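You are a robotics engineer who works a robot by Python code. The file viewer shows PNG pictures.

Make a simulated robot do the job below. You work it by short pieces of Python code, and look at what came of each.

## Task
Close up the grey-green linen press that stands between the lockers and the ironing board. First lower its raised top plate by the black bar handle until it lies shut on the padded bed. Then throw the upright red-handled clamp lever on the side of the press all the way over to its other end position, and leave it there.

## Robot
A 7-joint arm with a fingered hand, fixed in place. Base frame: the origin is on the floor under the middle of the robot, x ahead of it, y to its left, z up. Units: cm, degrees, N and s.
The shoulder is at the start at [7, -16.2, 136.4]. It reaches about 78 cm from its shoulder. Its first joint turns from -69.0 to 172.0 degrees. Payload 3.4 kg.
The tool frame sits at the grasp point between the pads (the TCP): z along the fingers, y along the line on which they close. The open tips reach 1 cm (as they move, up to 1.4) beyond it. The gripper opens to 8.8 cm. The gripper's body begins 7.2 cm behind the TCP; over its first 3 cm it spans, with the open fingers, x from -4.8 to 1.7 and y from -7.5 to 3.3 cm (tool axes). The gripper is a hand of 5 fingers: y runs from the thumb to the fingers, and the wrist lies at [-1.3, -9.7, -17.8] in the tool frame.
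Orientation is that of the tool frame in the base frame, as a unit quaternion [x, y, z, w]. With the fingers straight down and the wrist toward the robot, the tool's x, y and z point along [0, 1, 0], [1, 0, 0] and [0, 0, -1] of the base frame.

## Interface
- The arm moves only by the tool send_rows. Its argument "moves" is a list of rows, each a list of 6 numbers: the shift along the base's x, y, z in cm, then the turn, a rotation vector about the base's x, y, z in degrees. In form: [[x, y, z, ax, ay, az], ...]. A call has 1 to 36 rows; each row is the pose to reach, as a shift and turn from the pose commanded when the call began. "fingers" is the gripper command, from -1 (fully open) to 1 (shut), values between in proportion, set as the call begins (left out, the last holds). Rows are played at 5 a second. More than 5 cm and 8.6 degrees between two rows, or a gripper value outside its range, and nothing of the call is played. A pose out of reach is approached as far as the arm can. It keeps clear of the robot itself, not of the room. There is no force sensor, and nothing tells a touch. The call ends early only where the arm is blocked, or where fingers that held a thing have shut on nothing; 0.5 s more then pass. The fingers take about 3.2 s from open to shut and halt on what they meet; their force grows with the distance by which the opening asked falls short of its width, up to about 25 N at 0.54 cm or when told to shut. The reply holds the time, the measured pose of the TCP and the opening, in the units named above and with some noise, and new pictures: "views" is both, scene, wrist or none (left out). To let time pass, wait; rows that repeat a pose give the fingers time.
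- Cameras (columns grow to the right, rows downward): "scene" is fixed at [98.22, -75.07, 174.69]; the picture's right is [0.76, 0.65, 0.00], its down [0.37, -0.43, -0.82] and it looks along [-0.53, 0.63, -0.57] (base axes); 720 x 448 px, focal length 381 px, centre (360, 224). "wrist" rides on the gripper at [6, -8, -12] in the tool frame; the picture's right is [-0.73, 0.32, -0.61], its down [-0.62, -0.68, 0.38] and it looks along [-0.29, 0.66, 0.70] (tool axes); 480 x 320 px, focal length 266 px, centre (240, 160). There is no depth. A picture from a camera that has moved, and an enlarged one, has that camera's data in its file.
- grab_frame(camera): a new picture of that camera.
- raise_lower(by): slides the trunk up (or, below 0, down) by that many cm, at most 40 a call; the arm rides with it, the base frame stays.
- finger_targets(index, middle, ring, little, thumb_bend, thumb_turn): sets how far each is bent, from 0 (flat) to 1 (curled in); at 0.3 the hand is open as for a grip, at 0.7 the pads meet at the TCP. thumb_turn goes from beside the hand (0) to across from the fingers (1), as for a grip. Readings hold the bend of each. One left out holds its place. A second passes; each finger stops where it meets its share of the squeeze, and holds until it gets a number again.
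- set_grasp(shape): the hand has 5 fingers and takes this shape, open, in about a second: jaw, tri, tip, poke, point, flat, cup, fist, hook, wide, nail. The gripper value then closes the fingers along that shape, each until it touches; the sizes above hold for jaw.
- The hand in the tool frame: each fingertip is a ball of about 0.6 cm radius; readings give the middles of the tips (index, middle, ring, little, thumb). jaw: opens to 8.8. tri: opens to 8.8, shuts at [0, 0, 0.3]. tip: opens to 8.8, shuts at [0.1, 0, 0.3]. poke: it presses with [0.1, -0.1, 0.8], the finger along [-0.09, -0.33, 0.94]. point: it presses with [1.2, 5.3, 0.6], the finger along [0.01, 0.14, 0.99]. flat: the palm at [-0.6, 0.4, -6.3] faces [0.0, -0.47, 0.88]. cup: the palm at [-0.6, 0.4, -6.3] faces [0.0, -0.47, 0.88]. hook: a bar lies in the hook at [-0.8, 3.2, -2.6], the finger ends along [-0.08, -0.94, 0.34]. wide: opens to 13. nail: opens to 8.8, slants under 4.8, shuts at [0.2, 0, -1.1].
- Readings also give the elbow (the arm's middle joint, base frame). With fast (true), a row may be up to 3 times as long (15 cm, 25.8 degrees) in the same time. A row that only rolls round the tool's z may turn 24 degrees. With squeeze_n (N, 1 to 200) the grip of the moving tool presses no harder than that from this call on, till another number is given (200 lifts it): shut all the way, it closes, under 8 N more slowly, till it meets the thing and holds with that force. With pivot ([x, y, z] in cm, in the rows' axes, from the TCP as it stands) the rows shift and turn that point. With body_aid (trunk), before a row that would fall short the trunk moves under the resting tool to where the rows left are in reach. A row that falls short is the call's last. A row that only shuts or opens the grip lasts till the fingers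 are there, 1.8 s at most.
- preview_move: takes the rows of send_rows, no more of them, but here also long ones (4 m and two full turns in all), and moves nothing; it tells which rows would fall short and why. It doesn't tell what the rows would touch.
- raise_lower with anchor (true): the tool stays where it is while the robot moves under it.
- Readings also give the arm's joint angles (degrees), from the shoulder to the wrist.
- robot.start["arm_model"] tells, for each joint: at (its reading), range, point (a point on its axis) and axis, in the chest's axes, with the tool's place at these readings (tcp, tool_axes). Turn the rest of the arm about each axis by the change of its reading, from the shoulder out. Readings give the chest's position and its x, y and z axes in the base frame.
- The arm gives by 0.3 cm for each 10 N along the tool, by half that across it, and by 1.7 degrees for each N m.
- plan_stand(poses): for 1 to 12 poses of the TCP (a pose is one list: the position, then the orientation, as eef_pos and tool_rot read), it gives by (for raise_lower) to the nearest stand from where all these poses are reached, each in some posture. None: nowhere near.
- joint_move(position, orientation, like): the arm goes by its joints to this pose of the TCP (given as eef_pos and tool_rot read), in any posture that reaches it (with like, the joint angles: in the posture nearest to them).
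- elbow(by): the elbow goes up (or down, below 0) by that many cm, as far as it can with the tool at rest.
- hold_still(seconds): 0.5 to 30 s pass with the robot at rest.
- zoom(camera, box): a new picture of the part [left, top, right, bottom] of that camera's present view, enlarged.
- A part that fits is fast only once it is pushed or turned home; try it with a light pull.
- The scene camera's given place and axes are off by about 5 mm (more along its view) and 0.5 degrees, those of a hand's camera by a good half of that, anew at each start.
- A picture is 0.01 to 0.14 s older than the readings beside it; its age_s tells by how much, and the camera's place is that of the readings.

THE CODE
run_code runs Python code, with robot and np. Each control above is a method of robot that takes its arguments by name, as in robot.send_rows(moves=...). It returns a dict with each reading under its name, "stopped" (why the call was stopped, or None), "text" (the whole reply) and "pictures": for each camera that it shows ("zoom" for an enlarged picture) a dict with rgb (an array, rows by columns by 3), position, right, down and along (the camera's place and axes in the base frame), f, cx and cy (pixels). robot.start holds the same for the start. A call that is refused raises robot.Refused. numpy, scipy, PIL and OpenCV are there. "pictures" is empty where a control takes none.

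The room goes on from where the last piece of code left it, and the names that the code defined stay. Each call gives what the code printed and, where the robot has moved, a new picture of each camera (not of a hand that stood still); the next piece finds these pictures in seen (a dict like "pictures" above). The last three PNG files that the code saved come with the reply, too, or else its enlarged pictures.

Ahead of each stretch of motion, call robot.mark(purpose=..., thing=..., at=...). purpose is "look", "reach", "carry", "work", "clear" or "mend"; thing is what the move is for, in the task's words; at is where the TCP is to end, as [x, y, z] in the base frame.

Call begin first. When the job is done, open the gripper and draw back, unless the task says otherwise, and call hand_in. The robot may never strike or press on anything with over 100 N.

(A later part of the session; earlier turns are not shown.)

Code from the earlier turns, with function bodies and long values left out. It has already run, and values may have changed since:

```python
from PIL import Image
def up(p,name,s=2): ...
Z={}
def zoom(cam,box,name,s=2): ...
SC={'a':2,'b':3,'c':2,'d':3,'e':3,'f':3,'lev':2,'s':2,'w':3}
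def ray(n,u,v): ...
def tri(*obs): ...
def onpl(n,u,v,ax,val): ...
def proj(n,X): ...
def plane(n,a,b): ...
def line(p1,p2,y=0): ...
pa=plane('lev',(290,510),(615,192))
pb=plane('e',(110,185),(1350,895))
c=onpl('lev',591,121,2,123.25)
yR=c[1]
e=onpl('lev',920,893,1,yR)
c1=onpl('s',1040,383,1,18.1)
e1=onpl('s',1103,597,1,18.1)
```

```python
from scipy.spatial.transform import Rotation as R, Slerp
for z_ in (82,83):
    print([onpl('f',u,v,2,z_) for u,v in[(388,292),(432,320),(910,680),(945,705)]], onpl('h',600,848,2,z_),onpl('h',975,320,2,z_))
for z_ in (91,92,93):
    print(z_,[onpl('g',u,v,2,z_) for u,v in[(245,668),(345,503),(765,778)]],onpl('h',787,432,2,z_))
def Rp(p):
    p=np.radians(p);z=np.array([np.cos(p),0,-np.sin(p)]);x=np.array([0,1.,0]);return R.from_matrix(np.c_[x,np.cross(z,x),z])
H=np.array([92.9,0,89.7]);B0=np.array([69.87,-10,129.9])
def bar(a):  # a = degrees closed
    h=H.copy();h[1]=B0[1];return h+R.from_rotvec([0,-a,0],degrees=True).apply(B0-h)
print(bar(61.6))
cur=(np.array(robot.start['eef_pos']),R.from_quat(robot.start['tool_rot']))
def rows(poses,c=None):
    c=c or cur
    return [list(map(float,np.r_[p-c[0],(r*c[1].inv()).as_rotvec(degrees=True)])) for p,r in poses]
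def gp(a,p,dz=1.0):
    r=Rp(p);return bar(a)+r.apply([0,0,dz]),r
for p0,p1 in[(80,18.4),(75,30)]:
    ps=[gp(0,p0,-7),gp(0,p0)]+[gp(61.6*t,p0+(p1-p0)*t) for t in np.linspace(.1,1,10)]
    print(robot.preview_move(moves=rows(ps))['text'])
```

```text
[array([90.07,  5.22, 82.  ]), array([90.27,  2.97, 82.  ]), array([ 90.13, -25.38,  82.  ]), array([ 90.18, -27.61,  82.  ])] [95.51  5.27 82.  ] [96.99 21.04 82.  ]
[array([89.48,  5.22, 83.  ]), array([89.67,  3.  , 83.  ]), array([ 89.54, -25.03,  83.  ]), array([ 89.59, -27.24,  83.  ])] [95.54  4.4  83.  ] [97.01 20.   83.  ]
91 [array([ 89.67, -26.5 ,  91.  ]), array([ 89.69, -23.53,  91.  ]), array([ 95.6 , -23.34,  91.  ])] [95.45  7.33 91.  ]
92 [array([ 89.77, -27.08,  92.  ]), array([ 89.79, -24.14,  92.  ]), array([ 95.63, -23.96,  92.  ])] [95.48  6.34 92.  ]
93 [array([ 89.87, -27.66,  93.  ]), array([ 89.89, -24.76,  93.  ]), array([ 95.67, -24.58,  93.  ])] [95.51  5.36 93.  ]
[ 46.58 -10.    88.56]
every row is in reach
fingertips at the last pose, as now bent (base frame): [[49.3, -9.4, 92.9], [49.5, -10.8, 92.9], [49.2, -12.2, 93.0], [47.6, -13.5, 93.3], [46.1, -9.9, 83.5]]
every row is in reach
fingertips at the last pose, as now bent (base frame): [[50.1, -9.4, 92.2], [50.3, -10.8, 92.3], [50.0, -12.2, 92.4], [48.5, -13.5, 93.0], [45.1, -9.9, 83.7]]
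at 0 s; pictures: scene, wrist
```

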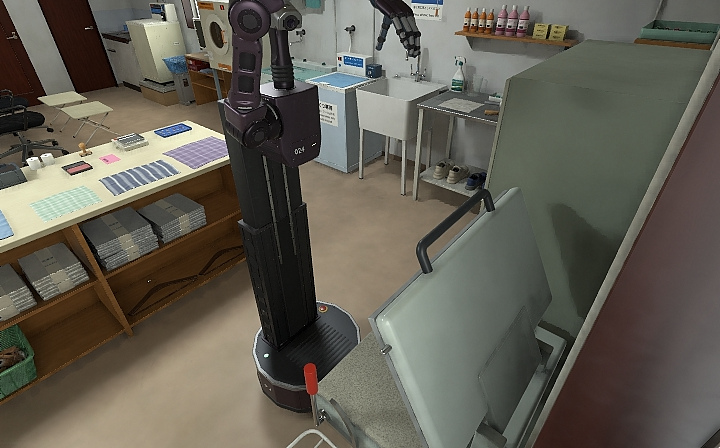

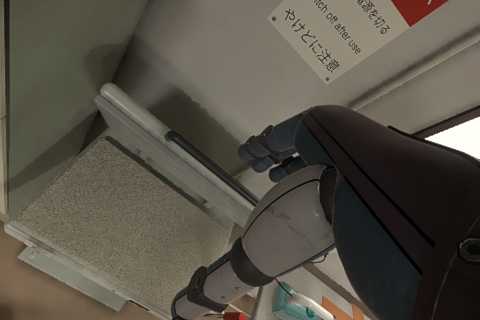

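```python
H=np.array([92.75,0,89.7])
def ease(n): 
    t=np.arange(1,n+1)/n; return 0.5*t+0.5*(3*t*t-2*t**3)
def bez(P,t):
    P=[np.array(p,float) for p in P]
    while len(P)>1: P=[a*(1-t)+b*t for a,b in zip(P[:-1],P[1:])]
    return P[0]
def path(goal,n,via=(),c=None):
    c=c or cur
    sl=Slerp([0,1],R.concatenate([c[1],goal[1]]))
    return [(bez([c[0],*via,goal[0]],t),sl(min(t,1))) for t in ease(n)]
def go(ps,**k):
    global cur,last
    last=robot.send_rows(moves=rows(ps),**k); print(last['text'])
    cur=ps[-1] if not last['stopped'] else (np.array(last['eef_pos']),R.from_quat(last['tool_rot']))
    return last
g=gp(0,78,-6)
robot.mark(purpose='reach',thing='black bar handle',at=list(map(float,gp(0,78)[0])))
go(path(g,13,via=[gp(0,78,-17)[0]]),fingers=-0.6)
```

```text
clock: 3.9
eef_pos: [68.5, -9.96, 135.8]
tool_rot: [0.703, 0.704, 0.072, 0.073]
finger_gap: 7.05
shape: jaw
bend: [0.38, 0.38, 0.38, 0.39, 0.38, 0.98]
fingertips: [[0.53, 4.08, 0.27], [-0.94, 4.07, 0.36], [-2.34, 4.24, -0.02], [-3.61, 4.13, -1.16], [-0.03, -4.02, 0.31]]
joint angles: [124.3, 19.5, -125.4, 66.7, 92.2, -47.8, 50.7]
elbow: [32.68, -24.29, 151.9]
joints allow a turn about the tool's z of: [60.0, -60.0]
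trunk travel left (down, up): [-85.0, 9.0]
chest position: [0.16, -0.09, 136.51]
chest axes: [[1.0, 0.0, -0.0011], [0.0, 1.0, 0.0012], [0.0011, -0.0012, 1.0]]
at 4 s; pictures: scene, wrist
```

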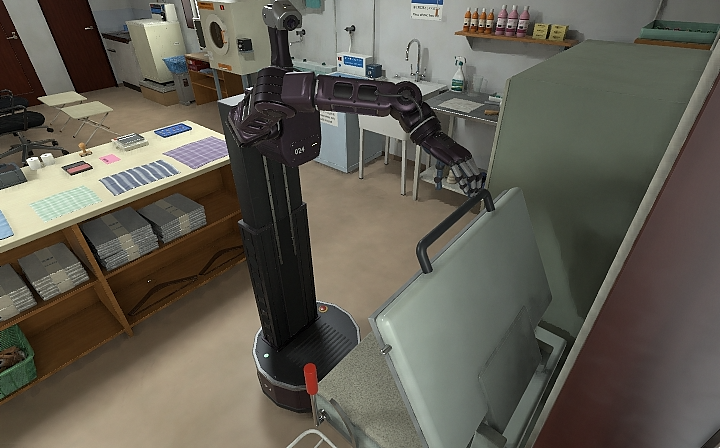

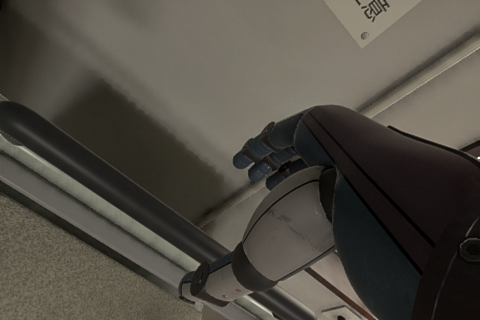

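```python
from PIL import ImageDraw
def keep(cam,n,s): Z[n]=seen[cam];SC[n]=s;up(Z[n],n+'.png',s)
def draw(n,pts):
    im=Image.open(n+'.png');d=ImageDraw.Draw(im)
    for X in pts:
        u,v=proj(n,X);d.ellipse([u-3,v-3,u+3,v+3],fill=(255,255,0))
    im.save(n+'.png')
keep('wrist','w2',3);draw('w2',[[69.87,y,129.9] for y in range(-23,4,2)])
zoom('scene',[400,120,540,207],'j');SC['j']=2
draw('j',[np.array(last['eef_pos'])+R.from_quat(last['tool_rot']).apply(t) for t in last['fingertips']])
```

```text
j (448, 720, 3) 1960.7 -205.7 535.1
at 4 s; pictures: w2.png, j.png
```

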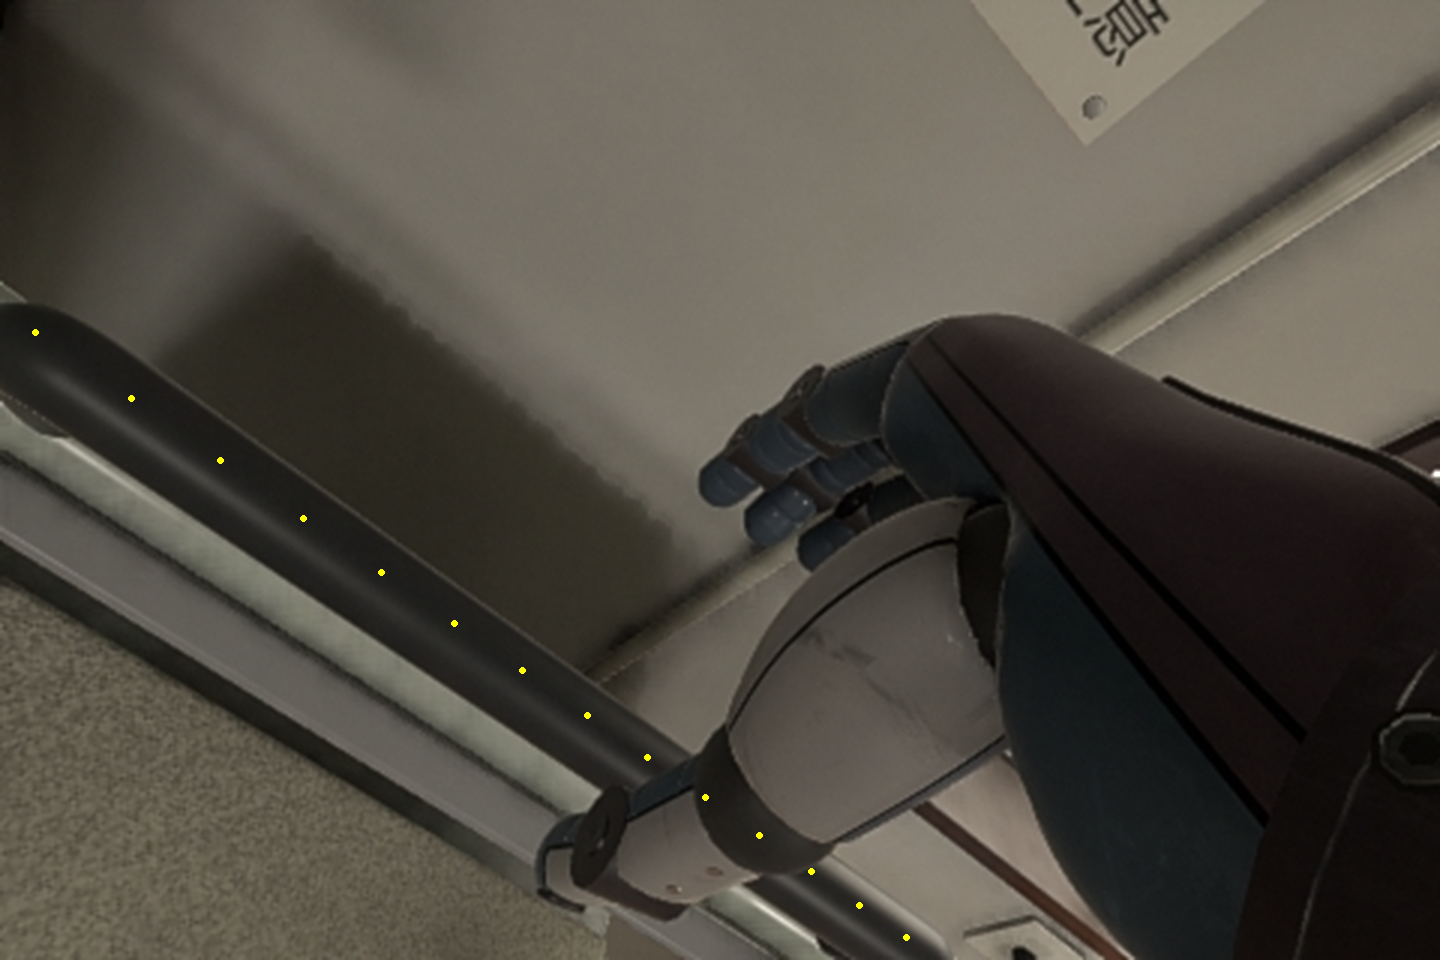

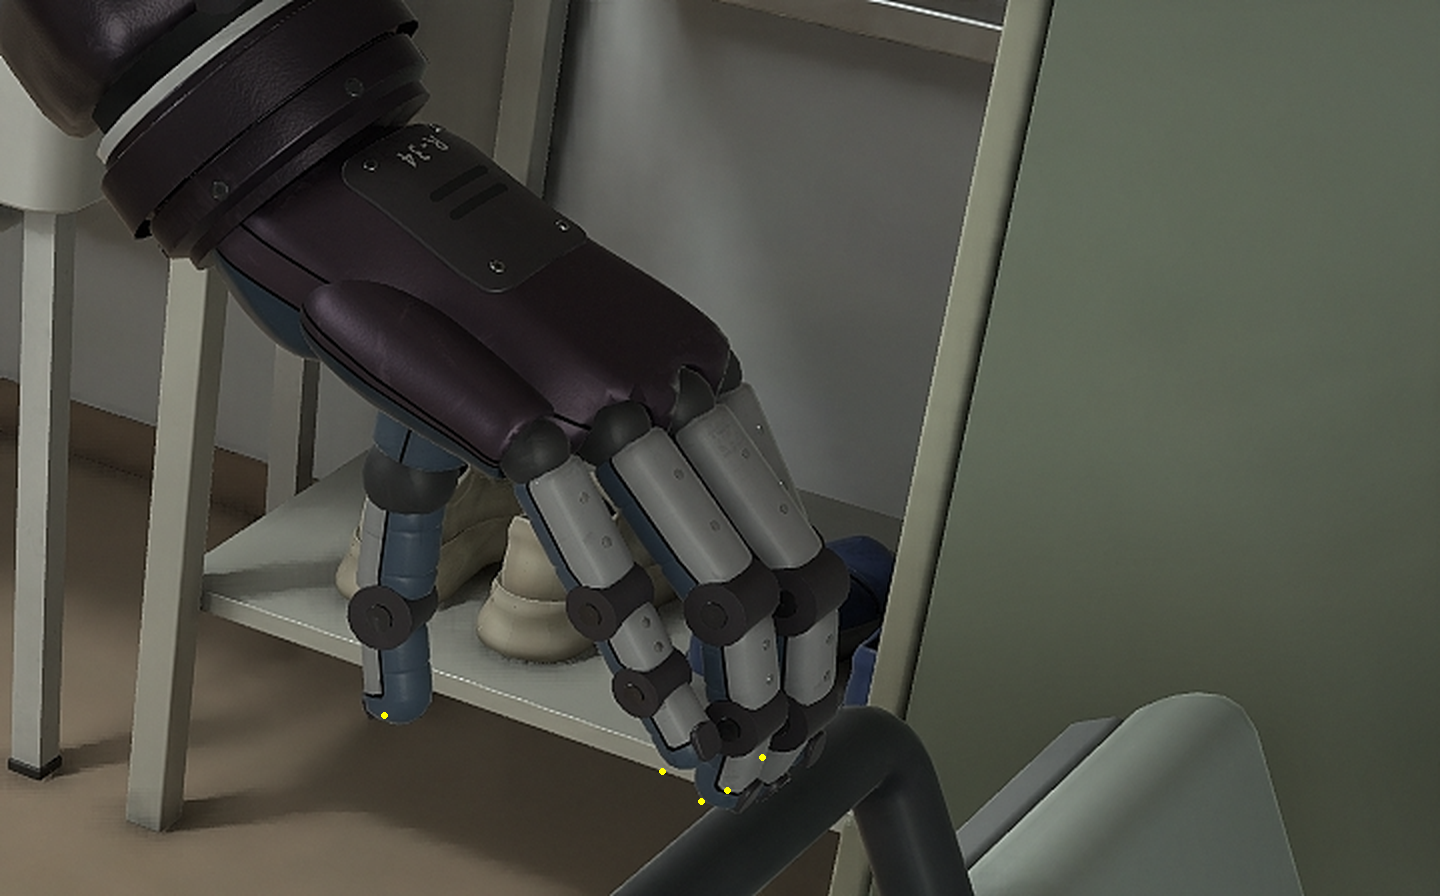

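```python
tips=[np.array(last['eef_pos'])+R.from_quat(last['tool_rot']).apply(t) for t in last['fingertips']]
obs={4:(402,696),3:(680,747),2:(720,780)}
for i,o in obs.items(): print(np.array(o)-proj('j',tips[i]))
S0=robot.start['pictures']['scene']
dep=(tips[4]-S0['position'])@S0['along']
ang=np.array([18,-21.5])/2/1960.7
def fix(p,w=0.6):
    q=dict(p)
    q['position']=np.array(S0['position'])-(1-w)*dep*(ang[0]*S0['right']+ang[1]*S0['down'])
    rot=R.from_rotvec(np.cross(S0['along'],-w*(ang[0]*S0['right']+ang[1]*S0['down'])))
    for k in('right','down','along'): q[k]=rot.apply(S0[k])
    return q
for w in(0,1,0.6):
    for n in('s','a','c','lev','g','h','i','j'): Z[n]=fix(Z[n],w)
    print(w,np.array(obs[4])-proj('j',tips[4]))
    pa=plane('a',(372,582),(800,207)); pb=plane('f',(720,160),(1330,655)); pc=plane('w2',(300,535),(560,710))
    print(' bar',line(pa,pb,-10)[0],line(pa,pc,-10)[0])
    print(' edge',line(plane('a',(215,893),(995,161)),plane('b',(112,236),(1030,950)),-10)[0])
    print(' bed',line(plane('lev',(290,510),(615,192)),plane('e',(110,185),(1350,895)),-10)[0])
    print(' red top',tri(('lev',239,417),('d',992,921)),' corner',tri(('a',995,161),('b',112,236)))
```

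```text
[ 17.02 -19.1 ]
[ 17.56 -24.63]
[ 18.6  -21.82]
0 [-0.98  2.4 ]
 bar [ 69.91 -10.   129.85] [ 69.76 -10.   129.61]
 edge [ 69.57 -10.   123.37]
 bed [ 52.43 -10.    84.87]
 red top (array([ 57.21, -44.07, 101.8 ]), array([0.07, 0.07]))  corner (array([ 69.52,  18.  , 123.71]), array([0.11, 0.11]))
1 [-2.16  2.93]
 bar [ 69.9  -10.   129.86] [ 69.75 -10.   129.62]
 edge [ 69.56 -10.   123.38]
 bed [ 52.44 -10.    84.78]
 red top (array([ 57.22, -44.13, 101.72]), array([0.08, 0.08]))  corner (array([ 69.47,  17.96, 123.62]), array([0., 0.]))
0.6 [-1.7   2.72]
 bar [ 69.91 -10.   129.86] [ 69.76 -10.   129.62]
 edge [ 69.57 -10.   123.38]
 bed [ 52.44 -10.    84.81]
 red top (array([ 57.22, -44.1 , 101.75]), array([0.07, 0.07]))  corner (array([ 69.49,  17.98, 123.66]), array([0.04, 0.04]))
at 4 s; pictures: none, as the robot has not moved
```

```python
B0=np.array([69.75,-10,129.65]);H=np.array([92.7,0,89.45])
g=gp(0,78,1.0)
robot.mark(purpose='reach',thing='black bar handle',at=list(map(float,g[0])))
go(path(g,5))
go([g],fingers=1)
zoom('scene',[400,140,540,227+20],'j');keep('wrist','w3',3)
```

```text
clock: 5.4
eef_pos: [70.18, -10.0, 128.77]
tool_rot: [0.703, 0.704, 0.072, 0.073]
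finger_gap: 7.05
shape: jaw
bend: [0.38, 0.38, 0.38, 0.39, 0.38, 0.98]
fingertips: [[0.53, 4.08, 0.27], [-0.94, 4.07, 0.36], [-2.34, 4.24, -0.02], [-3.61, 4.13, -1.16], [-0.03, -4.02, 0.31]]
joint angles: [115.0, 20.4, -122.7, 67.2, 80.7, -44.6, 57.4]
elbow: [34.58, -24.84, 147.63]
joints allow a turn about the tool's z of: [60.0, -60.0]
trunk travel left (down, up): [-85.0, 9.0]
chest position: [0.19, -0.1, 136.52]
chest axes: [[1.0, 0.0, -0.0013], [0.0, 1.0, 0.0013], [0.0013, -0.0013, 1.0]]
clock: 8.8
eef_pos: [70.26, -10.01, 128.49]
tool_rot: [0.702, 0.704, 0.072, 0.073]
finger_gap: 0.24
shape: jaw
bend: [0.71, 0.73, 0.71, 0.67, 0.67, 1.0]
fingertips: [[0.67, 0.43, 0.25], [-0.75, -0.08, -0.03], [-2.38, 0.19, 0.01], [-3.59, 1.21, -1.11], [0.04, -0.55, 0.06]]
joint angles: [114.9, 20.6, -122.9, 67.6, 80.4, -44.3, 57.7]
elbow: [34.49, -24.8, 147.63]
joints allow a turn about the tool's z of: [60.0, -60.0]
trunk travel left (down, up): [-85.0, 9.0]
chest position: [0.31, -0.22, 136.52]
chest axes: [[1.0, 0.0, -0.0023], [0.0001, 1.0, 0.0016], [0.0023, -0.0016, 1.0]]
j (448, 720, 3) 1596.2 -100.6 351.7
at 9 s; pictures: scene, wrist, j.png, w3.png
```

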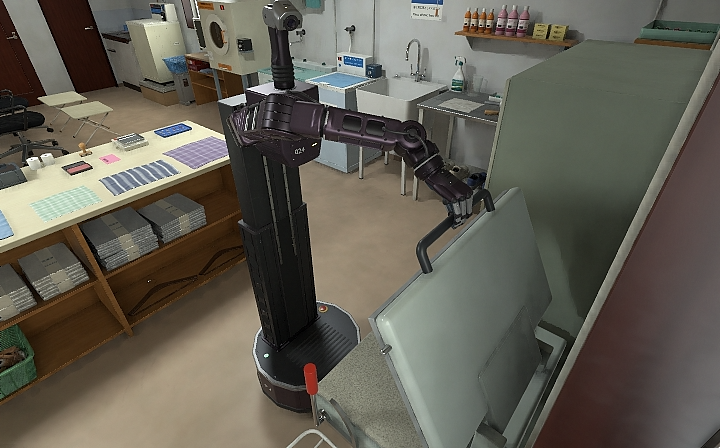

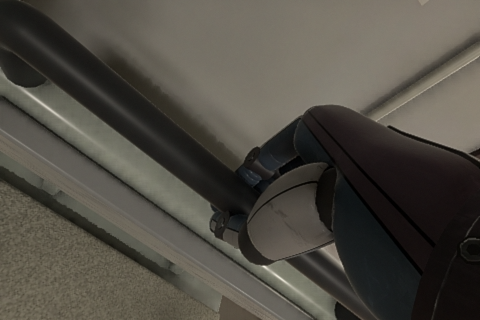

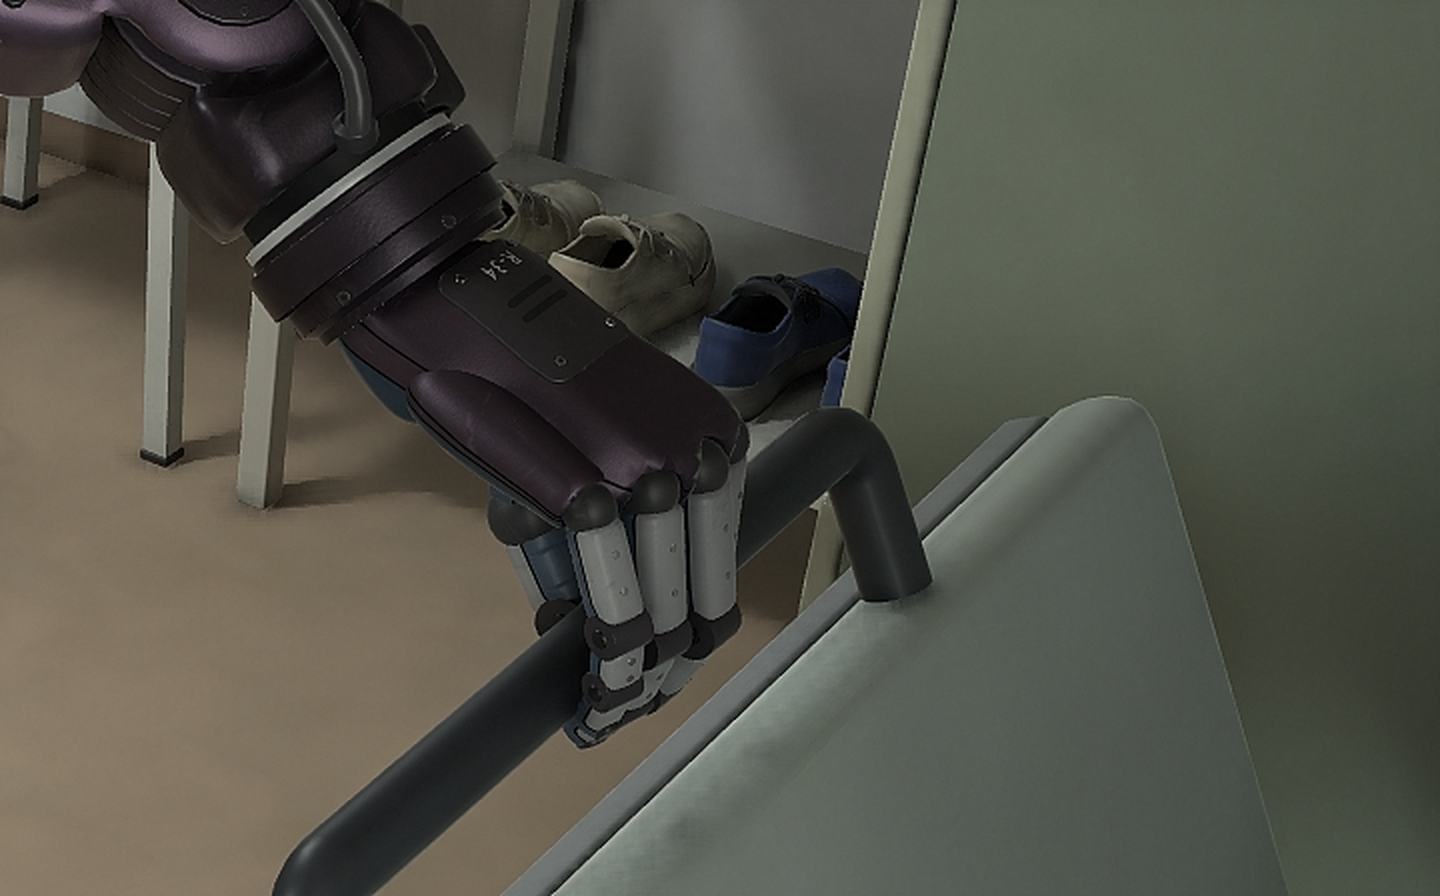

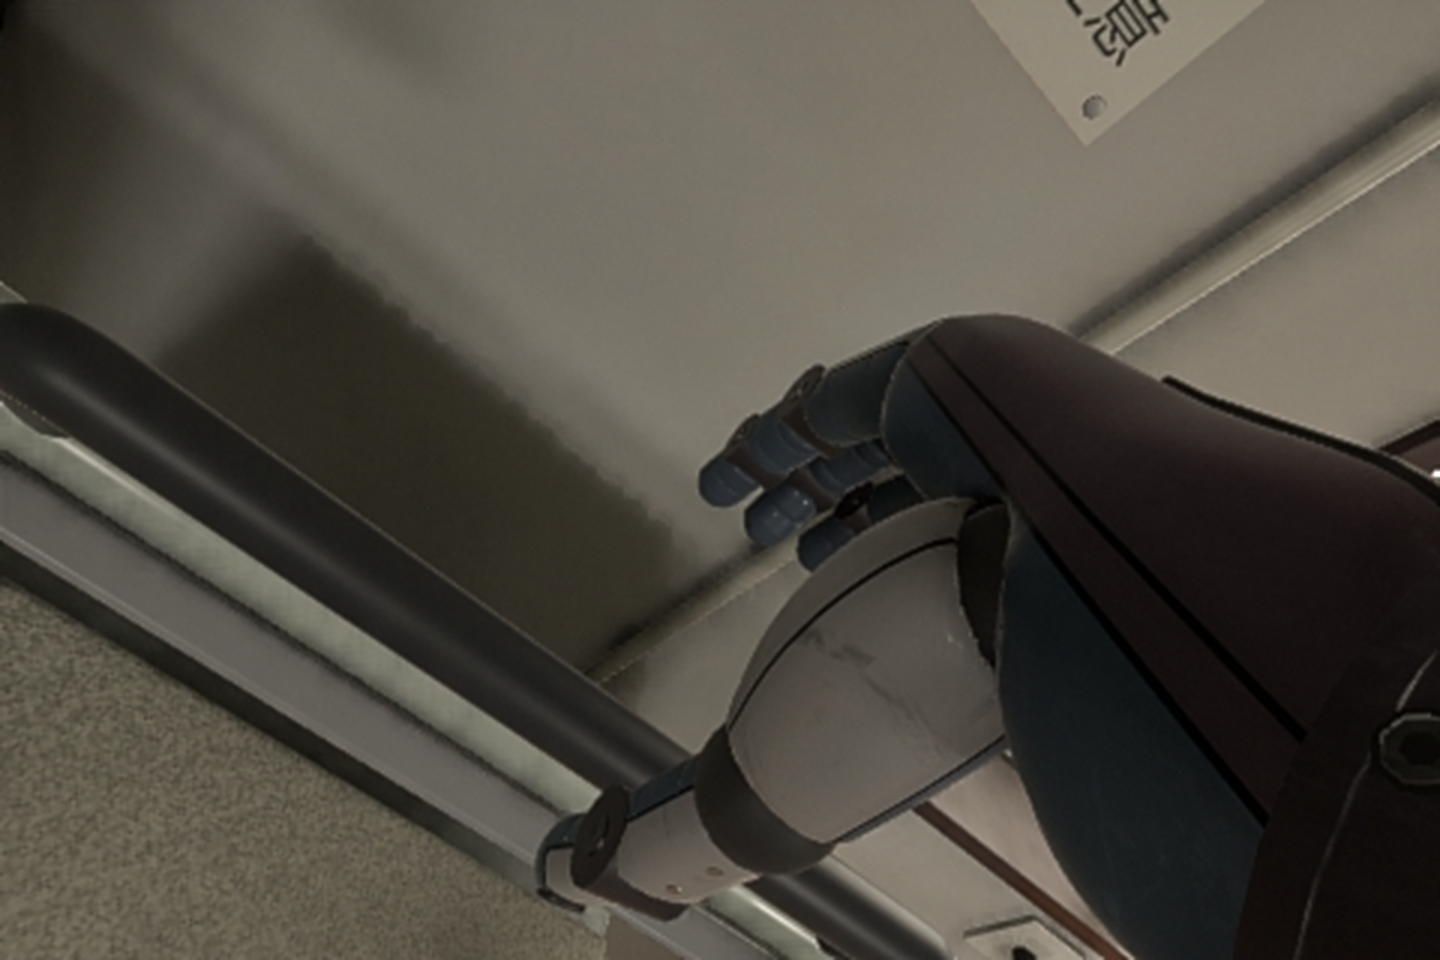

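```python
def keep(cam,n,s):
    p=robot.grab_frame(camera=cam)['pictures'][cam]; Z[n]=fix(p) if cam=='scene' else p;SC[n]=s;up(Z[n],n+'.png',s)
def zs(box,n):
    zoom('scene',box,n);Z[n]=fix(Z[n]);SC[n]=2
robot.mark(purpose='work',thing='top plate by the black bar handle',at=list(map(float,gp(61.6,78-61.6,1.2)[0])))
go([gp(55*t,78-55*t,1.2) for t in ease(27)])
print(cur[0],cur[1].as_quat())
zs([230,290,480,448],'k');keep('wrist','w4',3)
```

```text
clock: 14.7
eef_pos: [48.36, -10.03, 93.39]
tool_rot: [0.589, 0.589, 0.391, 0.392]
finger_gap: 0.16
shape: jaw
bend: [0.7, 0.74, 0.72, 0.67, 0.68, 1.0]
fingertips: [[0.49, 0.45, 0.27], [-1.01, -0.2, -0.13], [-2.32, 0.04, -0.16], [-3.59, 1.11, -0.96], [-0.02, -0.55, 0.1]]
joint angles: [15.2, 24.8, -71.3, 70.6, -95.8, -71.7, 134.9]
elbow: [15.4, -26.44, 108.31]
joints allow a turn about the tool's z of: [130.0, -90.0]
trunk travel left (down, up): [-85.0, 9.0]
chest position: [0.09, -0.28, 136.4]
chest axes: [[1.0, 0.0, -0.0014], [0.0, 1.0, 0.0012], [0.0014, -0.0012, 1.0]]
[ 47.71 -10.    93.24] [0.59 0.59 0.39 0.39]
k (448, 720, 3) 1081.0 374.2 -187.1
at 15 s; pictures: scene, wrist, k.png, w4.png
```

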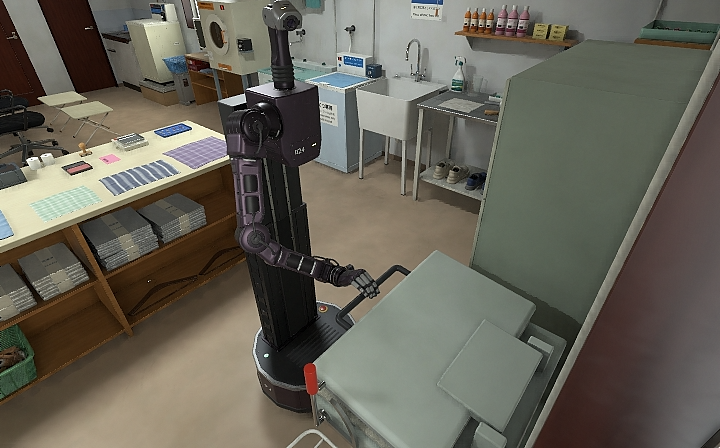

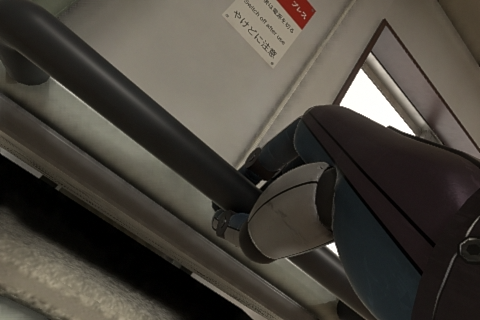

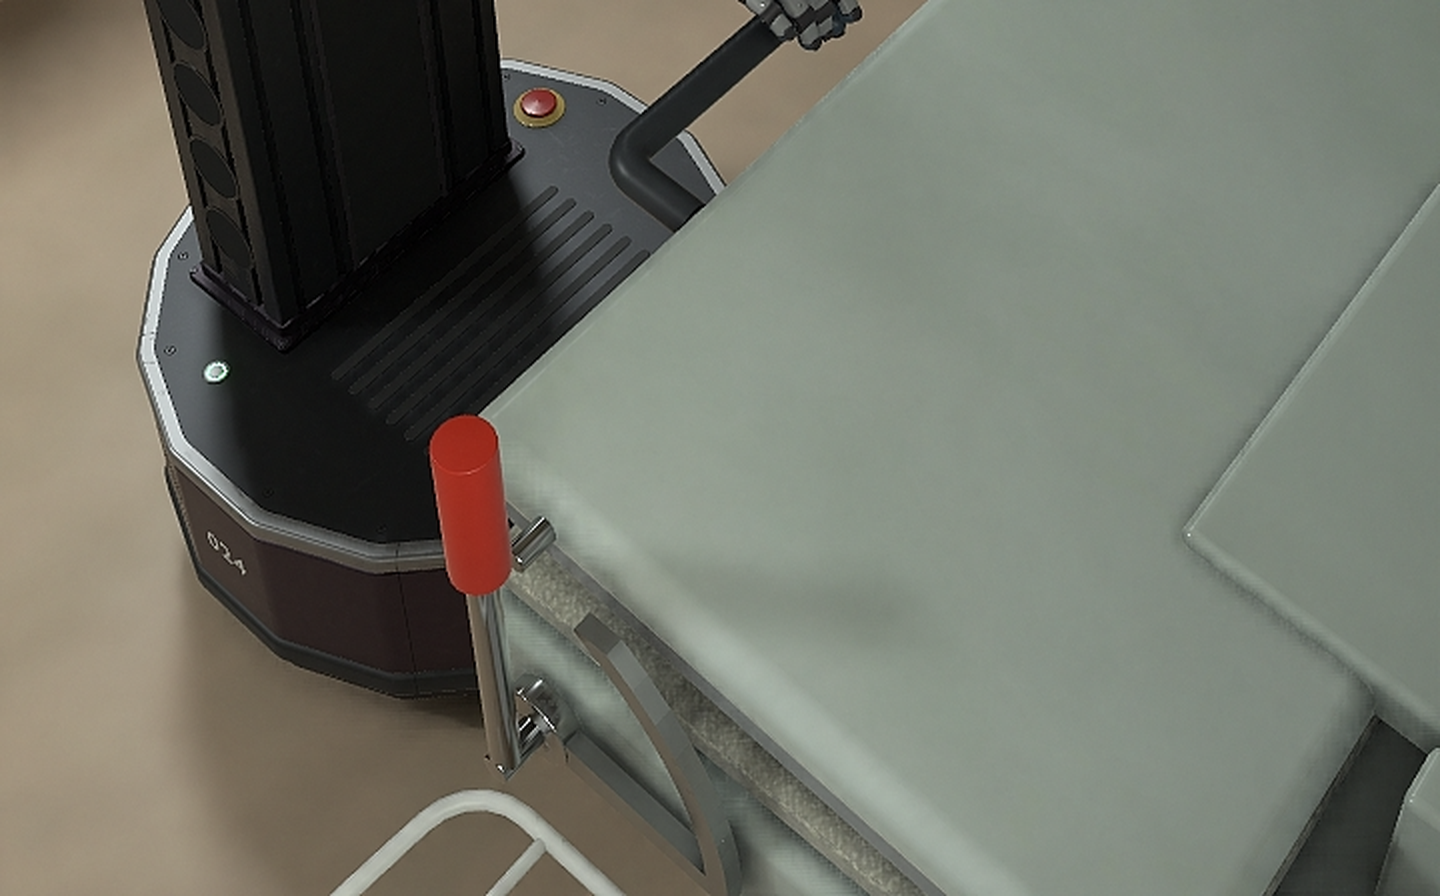

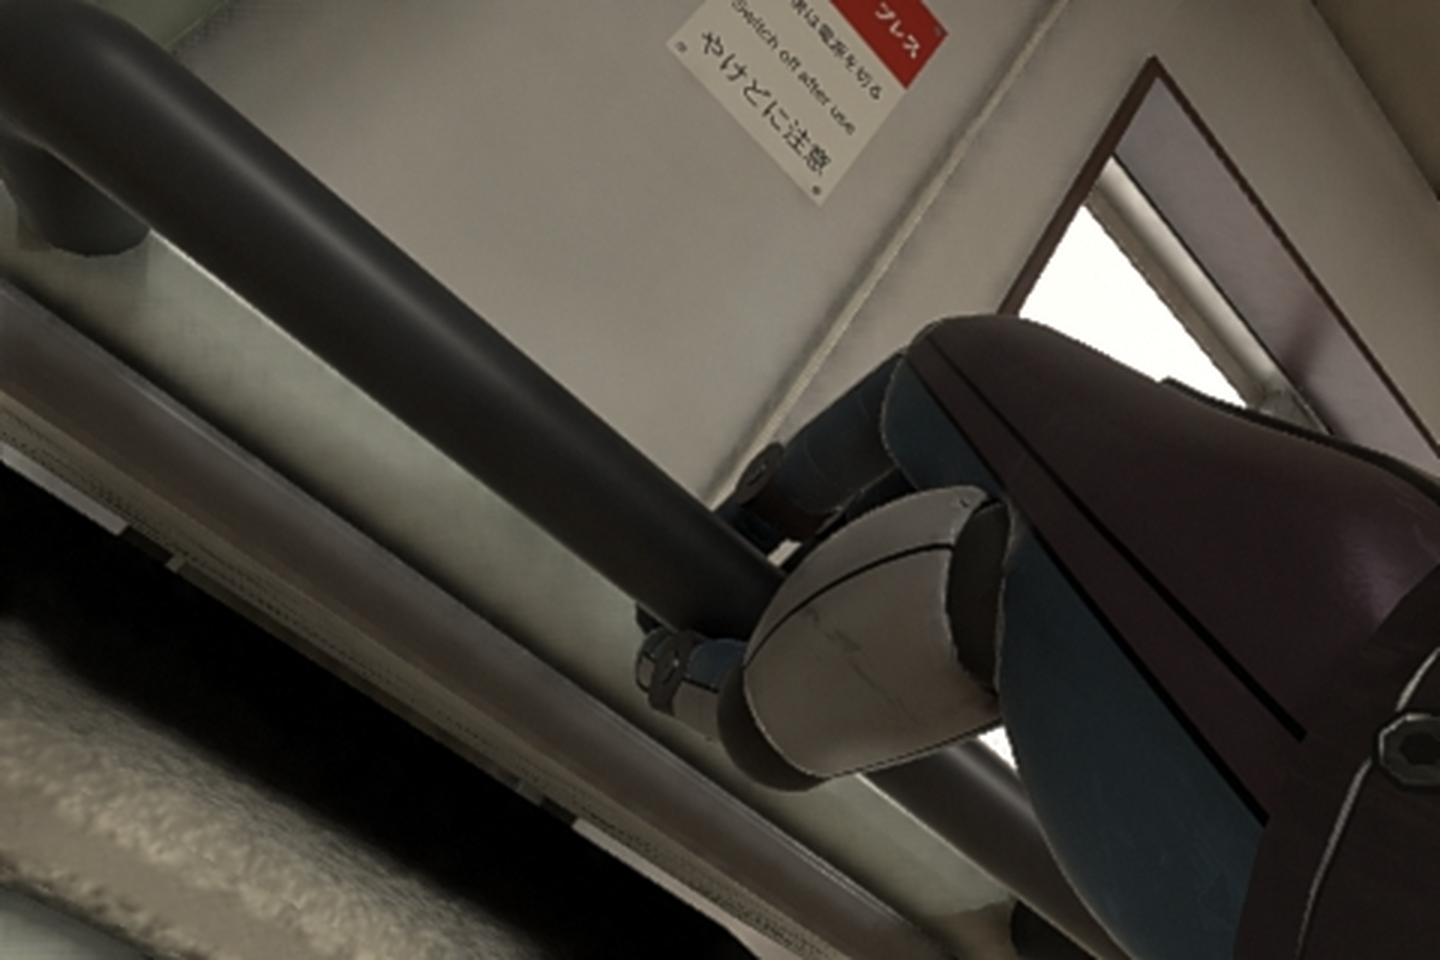

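```python
zs([300,375,417,448],'m')
for y in(-39.3,-39.7):
    a=onpl('k',562,566,1,y);b=onpl('k',932,892,1,y);print(a,b,np.degrees(np.arctan2(a[2]-b[2],b[0]-a[0])))
print(line(plane('k',(655,135),(760,42)),plane('w4',(300,243),(620,513)),-10), bar(55))
```

```text
m (448, 720, 3) 2339.7 369.2 -926.7
[ 56.6  -39.3   87.09] [ 76.72 -39.3   86.01] 3.0928155181546755
[ 57.07 -39.7   88.07] [ 76.95 -39.7   86.99] 3.092815518154674
(array([ 46.99, -10.  ,  93.74]), array([-0.  ,  1.  ,  0.02])) [ 46.61 -10.    93.71]
at 15 s; pictures: m.png
```

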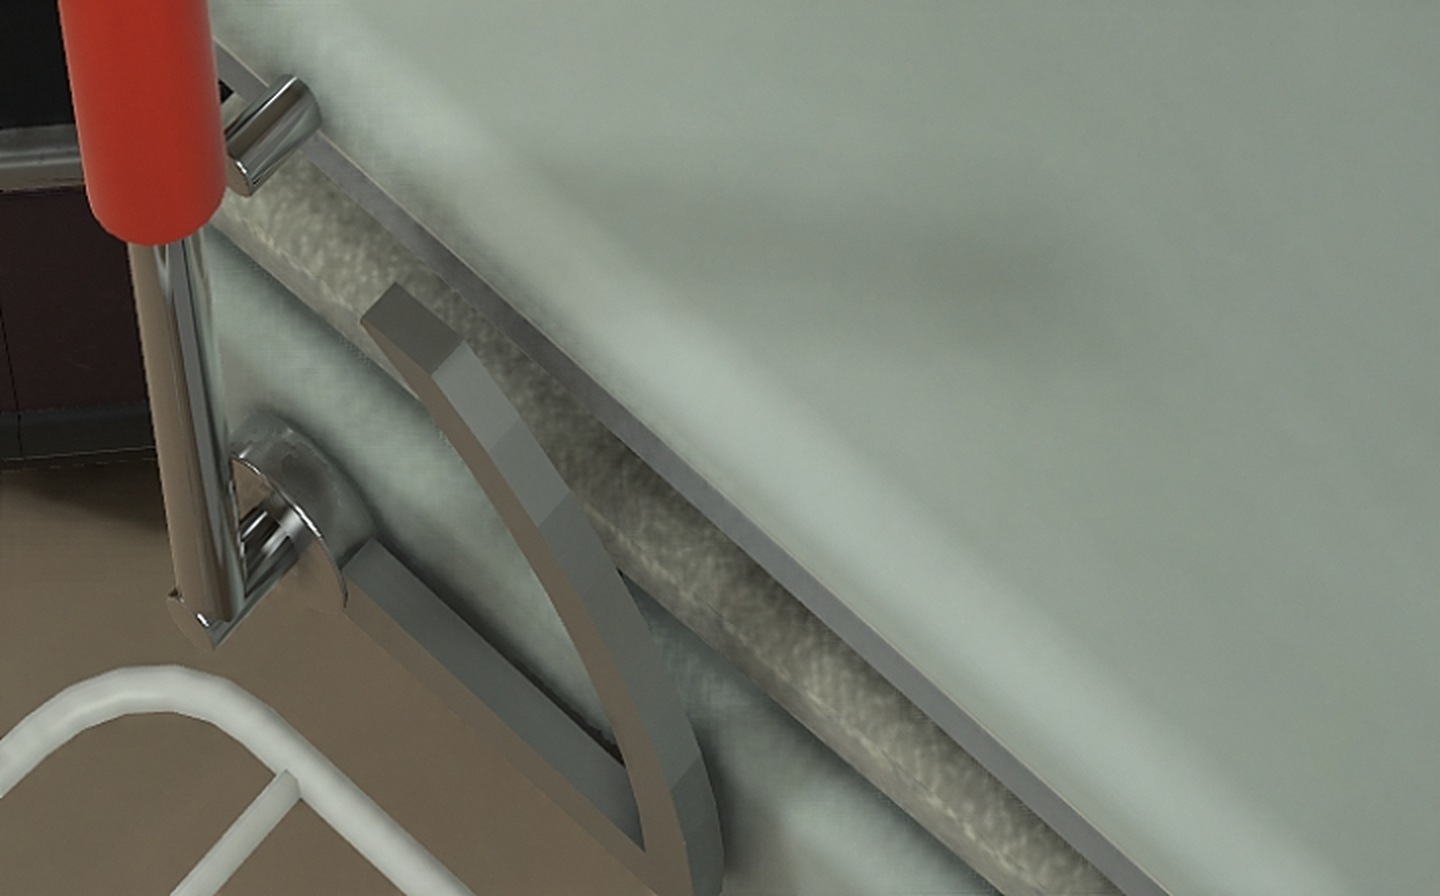

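```python
for n,p,q in[('m',(322,130),(1172,893)),('m',(300,155),(1125,893)),('m',(215,225),(1005,893)),('lev',(591,121),(920,893)),('lev',(640,160),(952,893))]:
    a=onpl(n,*p,1,-39.7);b=onpl(n,*q,1,-39.7);print(a,b,np.degrees(np.arctan2(a[2]-b[2],b[0]-a[0])))
print('pin',onpl('m',302,98,1,-39.7),onpl('lev',713,290,1,-39.7))
print('hook tip',onpl('m',362,320,1,-41.6),'hub',onpl('m',290,535,1,-41.6))
print('plate front low edge',onpl('w4',0,385,0,52.5),onpl('w4',800,935,0,52.5),'bed top',onpl('w4',0,670,0,53.2),onpl('w4',470,950,0,53.2))
```

```text
[ 56.81 -39.7   89.58] [ 77.7  -39.7   87.82] 4.817968865203554
[ 56.08 -39.7   87.96] [ 76.74 -39.7   86.48] 4.078715074502304
[ 53.12 -39.7   82.35] [ 74.17 -39.7   82.89] -1.47363623277517
[ 69.68 -39.7  122.86] [ 83.88 -39.7   96.54] 61.66066600760881
[ 71.52 -39.7  122.56] [ 84.92 -39.7   97.99] 61.38920793410847
pin [ 56.3  -39.7   90.14] [ 74.33 -39.7  119.06]
hook tip [ 59.7  -41.6   88.49] hub [ 56.85 -41.6   77.24]
plate front low edge [52.5   2.23 89.89] [ 52.5  -18.52  89.61] bed top [53.2  -0.92 85.88] [ 53.2  -11.54  85.64]
at 15 s; pictures: none, as the robot has not moved
```

```python
ps=[]
for t in 1-(1-np.arange(1,8)/7)**1.6:
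    a=55+6.4*t;p,r=gp(a,78-a,1.2);ps.append((p+[0.35*t,0,0],r))
robot.mark(purpose='work',thing='top plate by the black bar handle',at=list(map(float,ps[-1][0])))
go(ps);print(cur[0],cur[1].as_quat())
zs([300,375,417,448],'m2');keep('wrist','w5',3)
```

```text
clock: 16.6
eef_pos: [48.28, -9.99, 88.76]
tool_rot: [0.566, 0.567, 0.423, 0.424]
finger_gap: 0.17
shape: jaw
bend: [0.7, 0.74, 0.72, 0.67, 0.68, 1.0]
fingertips: [[0.49, 0.45, 0.27], [-0.95, -0.23, -0.23], [-2.32, 0.04, -0.16], [-3.59, 1.11, -0.96], [-0.03, -0.33, 0.1]]
joint angles: [15.7, 7.2, -60.8, 30.6, -117.5, -80.2, 160.1]
elbow: [16.62, -17.38, 107.08]
joints allow a turn about the tool's z of: [10.0, -150.0]
trunk travel left (down, up): [-85.0, 9.0]
chest position: [-0.19, -0.2, 136.52]
chest axes: [[1.0, 0.0001, 0.0003], [-0.0001, 1.0, 0.0008], [-0.0003, -0.0008, 1.0]]
[ 47.92 -10.    88.2 ] [0.57 0.57 0.42 0.42]
m2 (448, 720, 3) 2339.7 369.2 -926.7
at 17 s; pictures: scene, wrist, m2.png, w5.png
```

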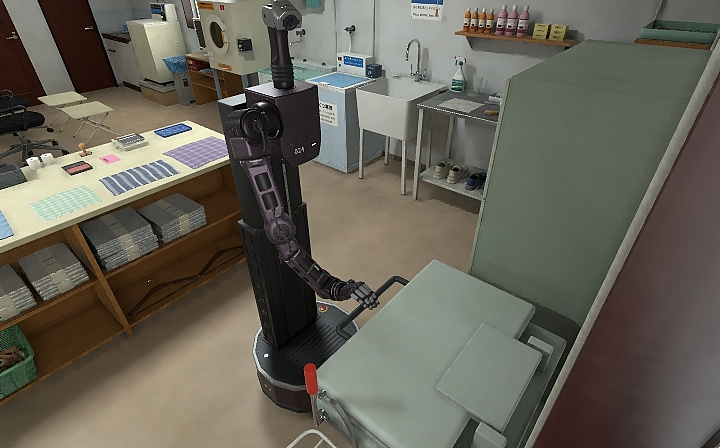

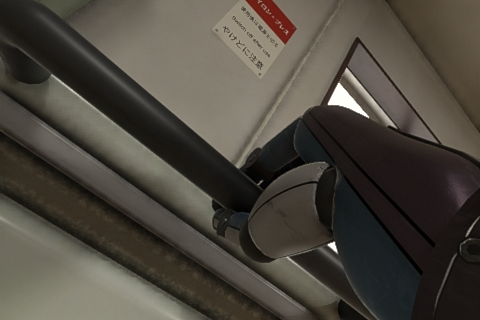

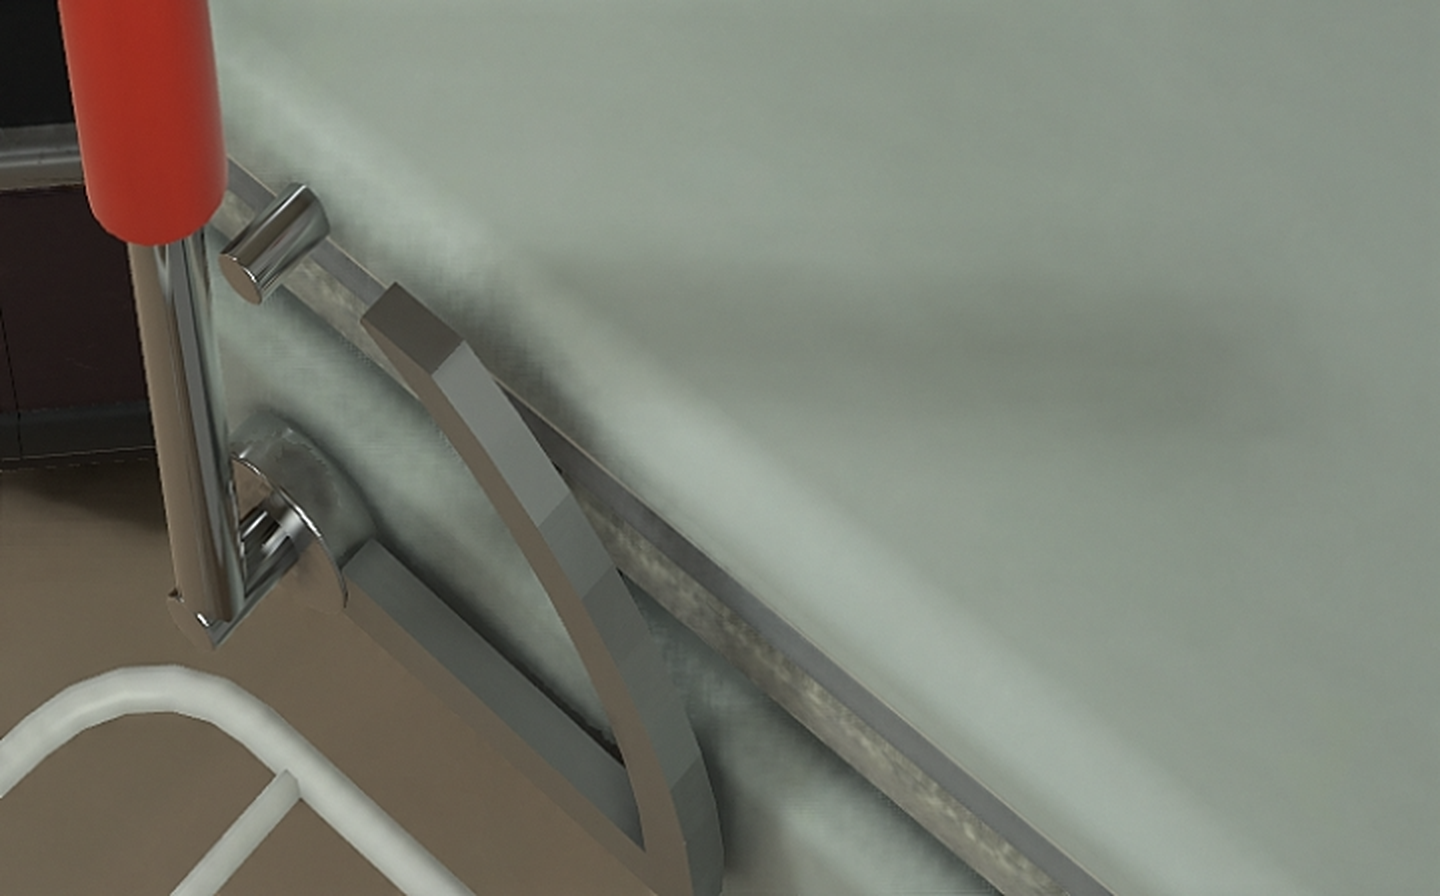

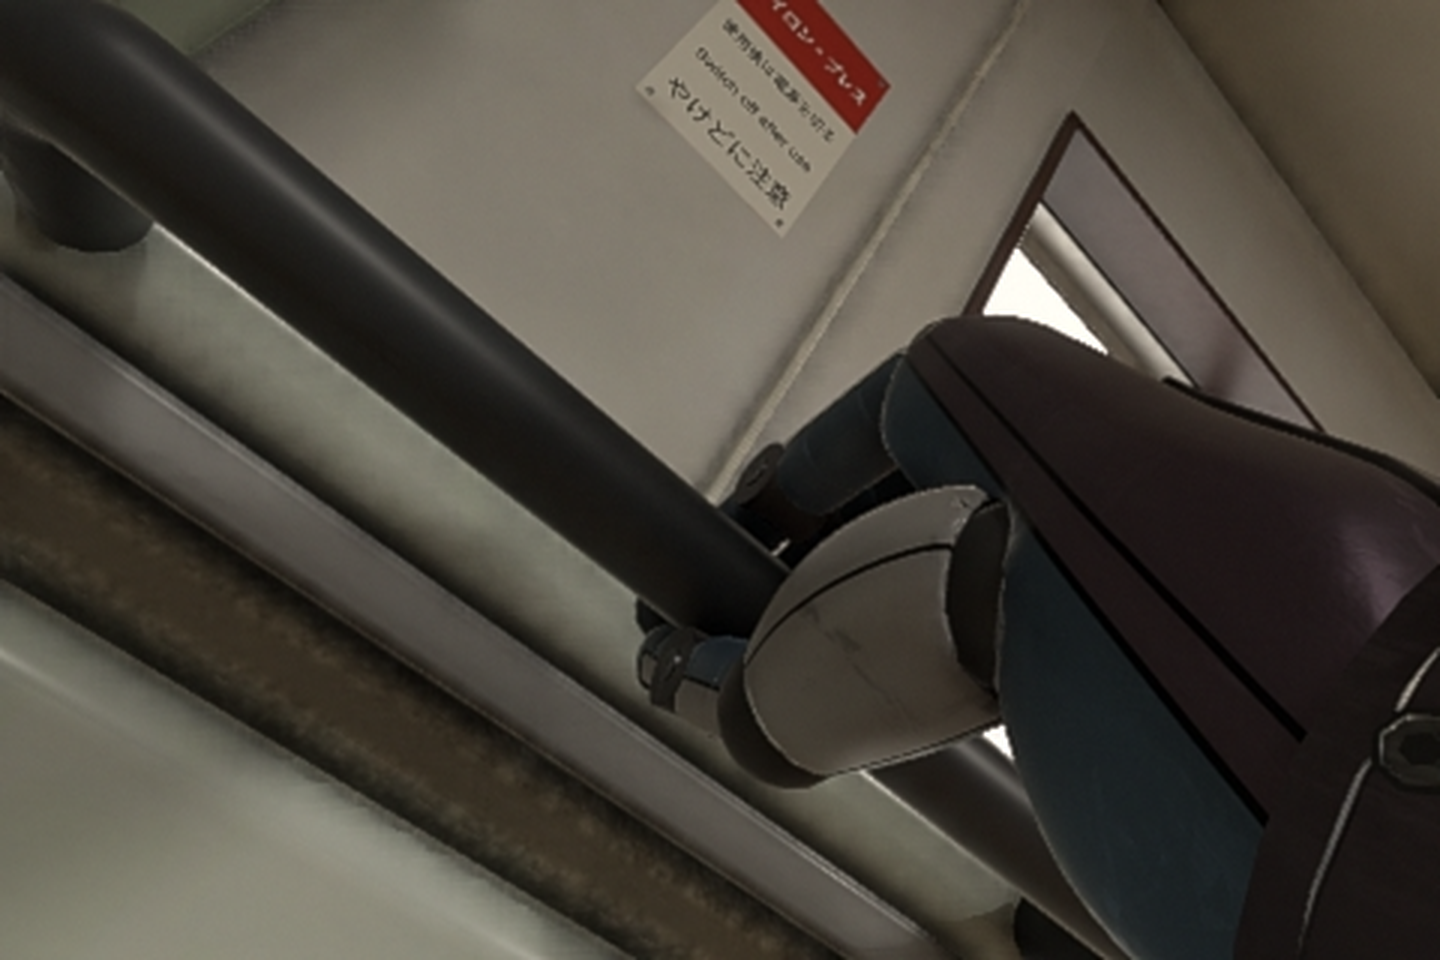

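```python
print('foot',onpl('i',432,548,1,-44.1),'axle end',onpl('i',405,572,1,-44.8),'top',onpl('lev',239,417,1,-44.1),'low',onpl('lev',256,550,1,-44.1))
print('rack',[onpl('i',350,655,2,z) for z in(70,75,80)])
print('rack w',[onpl('d',u,v,2,z) for z in(75,80) for u,v in[(835,775),(1090,930),(1150,700)]])
print('iron',[onpl('w',u,v,2,z) for u,v,z in[(820,935,82),(880,895,92)]])
LP=np.array([57.25,-44.1,78.7]);LL=23.05
def lp(a,depth=2.6,p0=95,slip=0.0):
    rot=R.from_rotvec([0,-a,0],degrees=True)
    return LP+rot.apply([0,0.2,LL-depth]),Rp(p0-a*(1-slip))
P=[lp(0,-5)]+[lp(a) for a in(0,20,40,60,70,82)]
print(robot.plan_stand(poses=[list(map(float,np.r_[p,r.as_quat()])) for p,r in P])['text'])
back=(np.array([41.,-12,92]),Rp(28));mid=(np.array([44.,-28,106]),Rp(60))
for dz in(15,22,30,38):
    ps=[back,(mid[0]+[0,0,dz/2],mid[1])]+[(p+[0,0,dz],r) for p,r in P]
    print(dz,robot.preview_move(moves=rows(ps))['text'])
```

```text
foot [ 57.14 -44.1   78.46] axle end [ 57.31 -44.8   78.96] top [ 57.1  -44.1  101.66] low [ 57.11 -44.1   93.29]
rack [array([ 53.78, -43.52,  70.  ]), array([ 55.9 , -45.04,  75.  ]), array([ 58.03, -46.56,  80.  ])]
rack w [array([ 66.1 , -55.85,  75.  ]), array([ 66.24, -67.22,  75.  ]), array([ 73.64, -67.09,  75.  ]), array([ 64.61, -52.64,  80.  ]), array([ 64.75, -63.41,  80.  ]), array([ 71.75, -63.29,  80.  ])]
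iron [array([ 70.44, -71.71,  82.  ]), array([ 75.04, -71.1 ,  92.  ])]
by: -20.0
15 would fall short: row 6, 8, 9 (row 6: the arm can't take that pose from this posture; short by 4.3 cm and 12.0 degrees; another posture of the arm reaches the last pose; with body_aid the robot looks for a place from which the rows are in reach)
fingertips at the last pose, as now bent (base frame): [[37.5, -43.3, 97.0], [36.8, -44.7, 96.4], [37.0, -46.1, 96.7], [36.3, -47.4, 97.9], [37.1, -43.8, 96.2]]
22 every row is in reach
fingertips at the last pose, as now bent (base frame): [[37.5, -43.3, 104.0], [36.8, -44.7, 103.4], [37.0, -46.1, 103.7], [36.3, -47.4, 104.9], [37.1, -43.8, 103.2]]
30 every row is in reach
fingertips at the last pose, as now bent (base frame): [[37.5, -43.3, 112.0], [36.8, -44.7, 111.4], [37.0, -46.1, 111.7], [36.3, -47.4, 112.9], [37.1, -43.8, 111.2]]
38 would fall short: row 2, 3 (row 2: joint 4 at its end (1 is at the shoulder); short by 10.8 cm and 9.0 degrees; another posture of the arm reaches the last pose; with body_aid the robot looks for a place from which the rows are in reach)
fingertips at the last pose, as now bent (base frame): [[37.5, -43.3, 120.0], [36.8, -44.7, 119.4], [37.0, -46.1, 119.7], [36.3, -47.4, 120.9], [37.1, -43.8, 119.2]]
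at 17 s; pictures: scene, wrist
```

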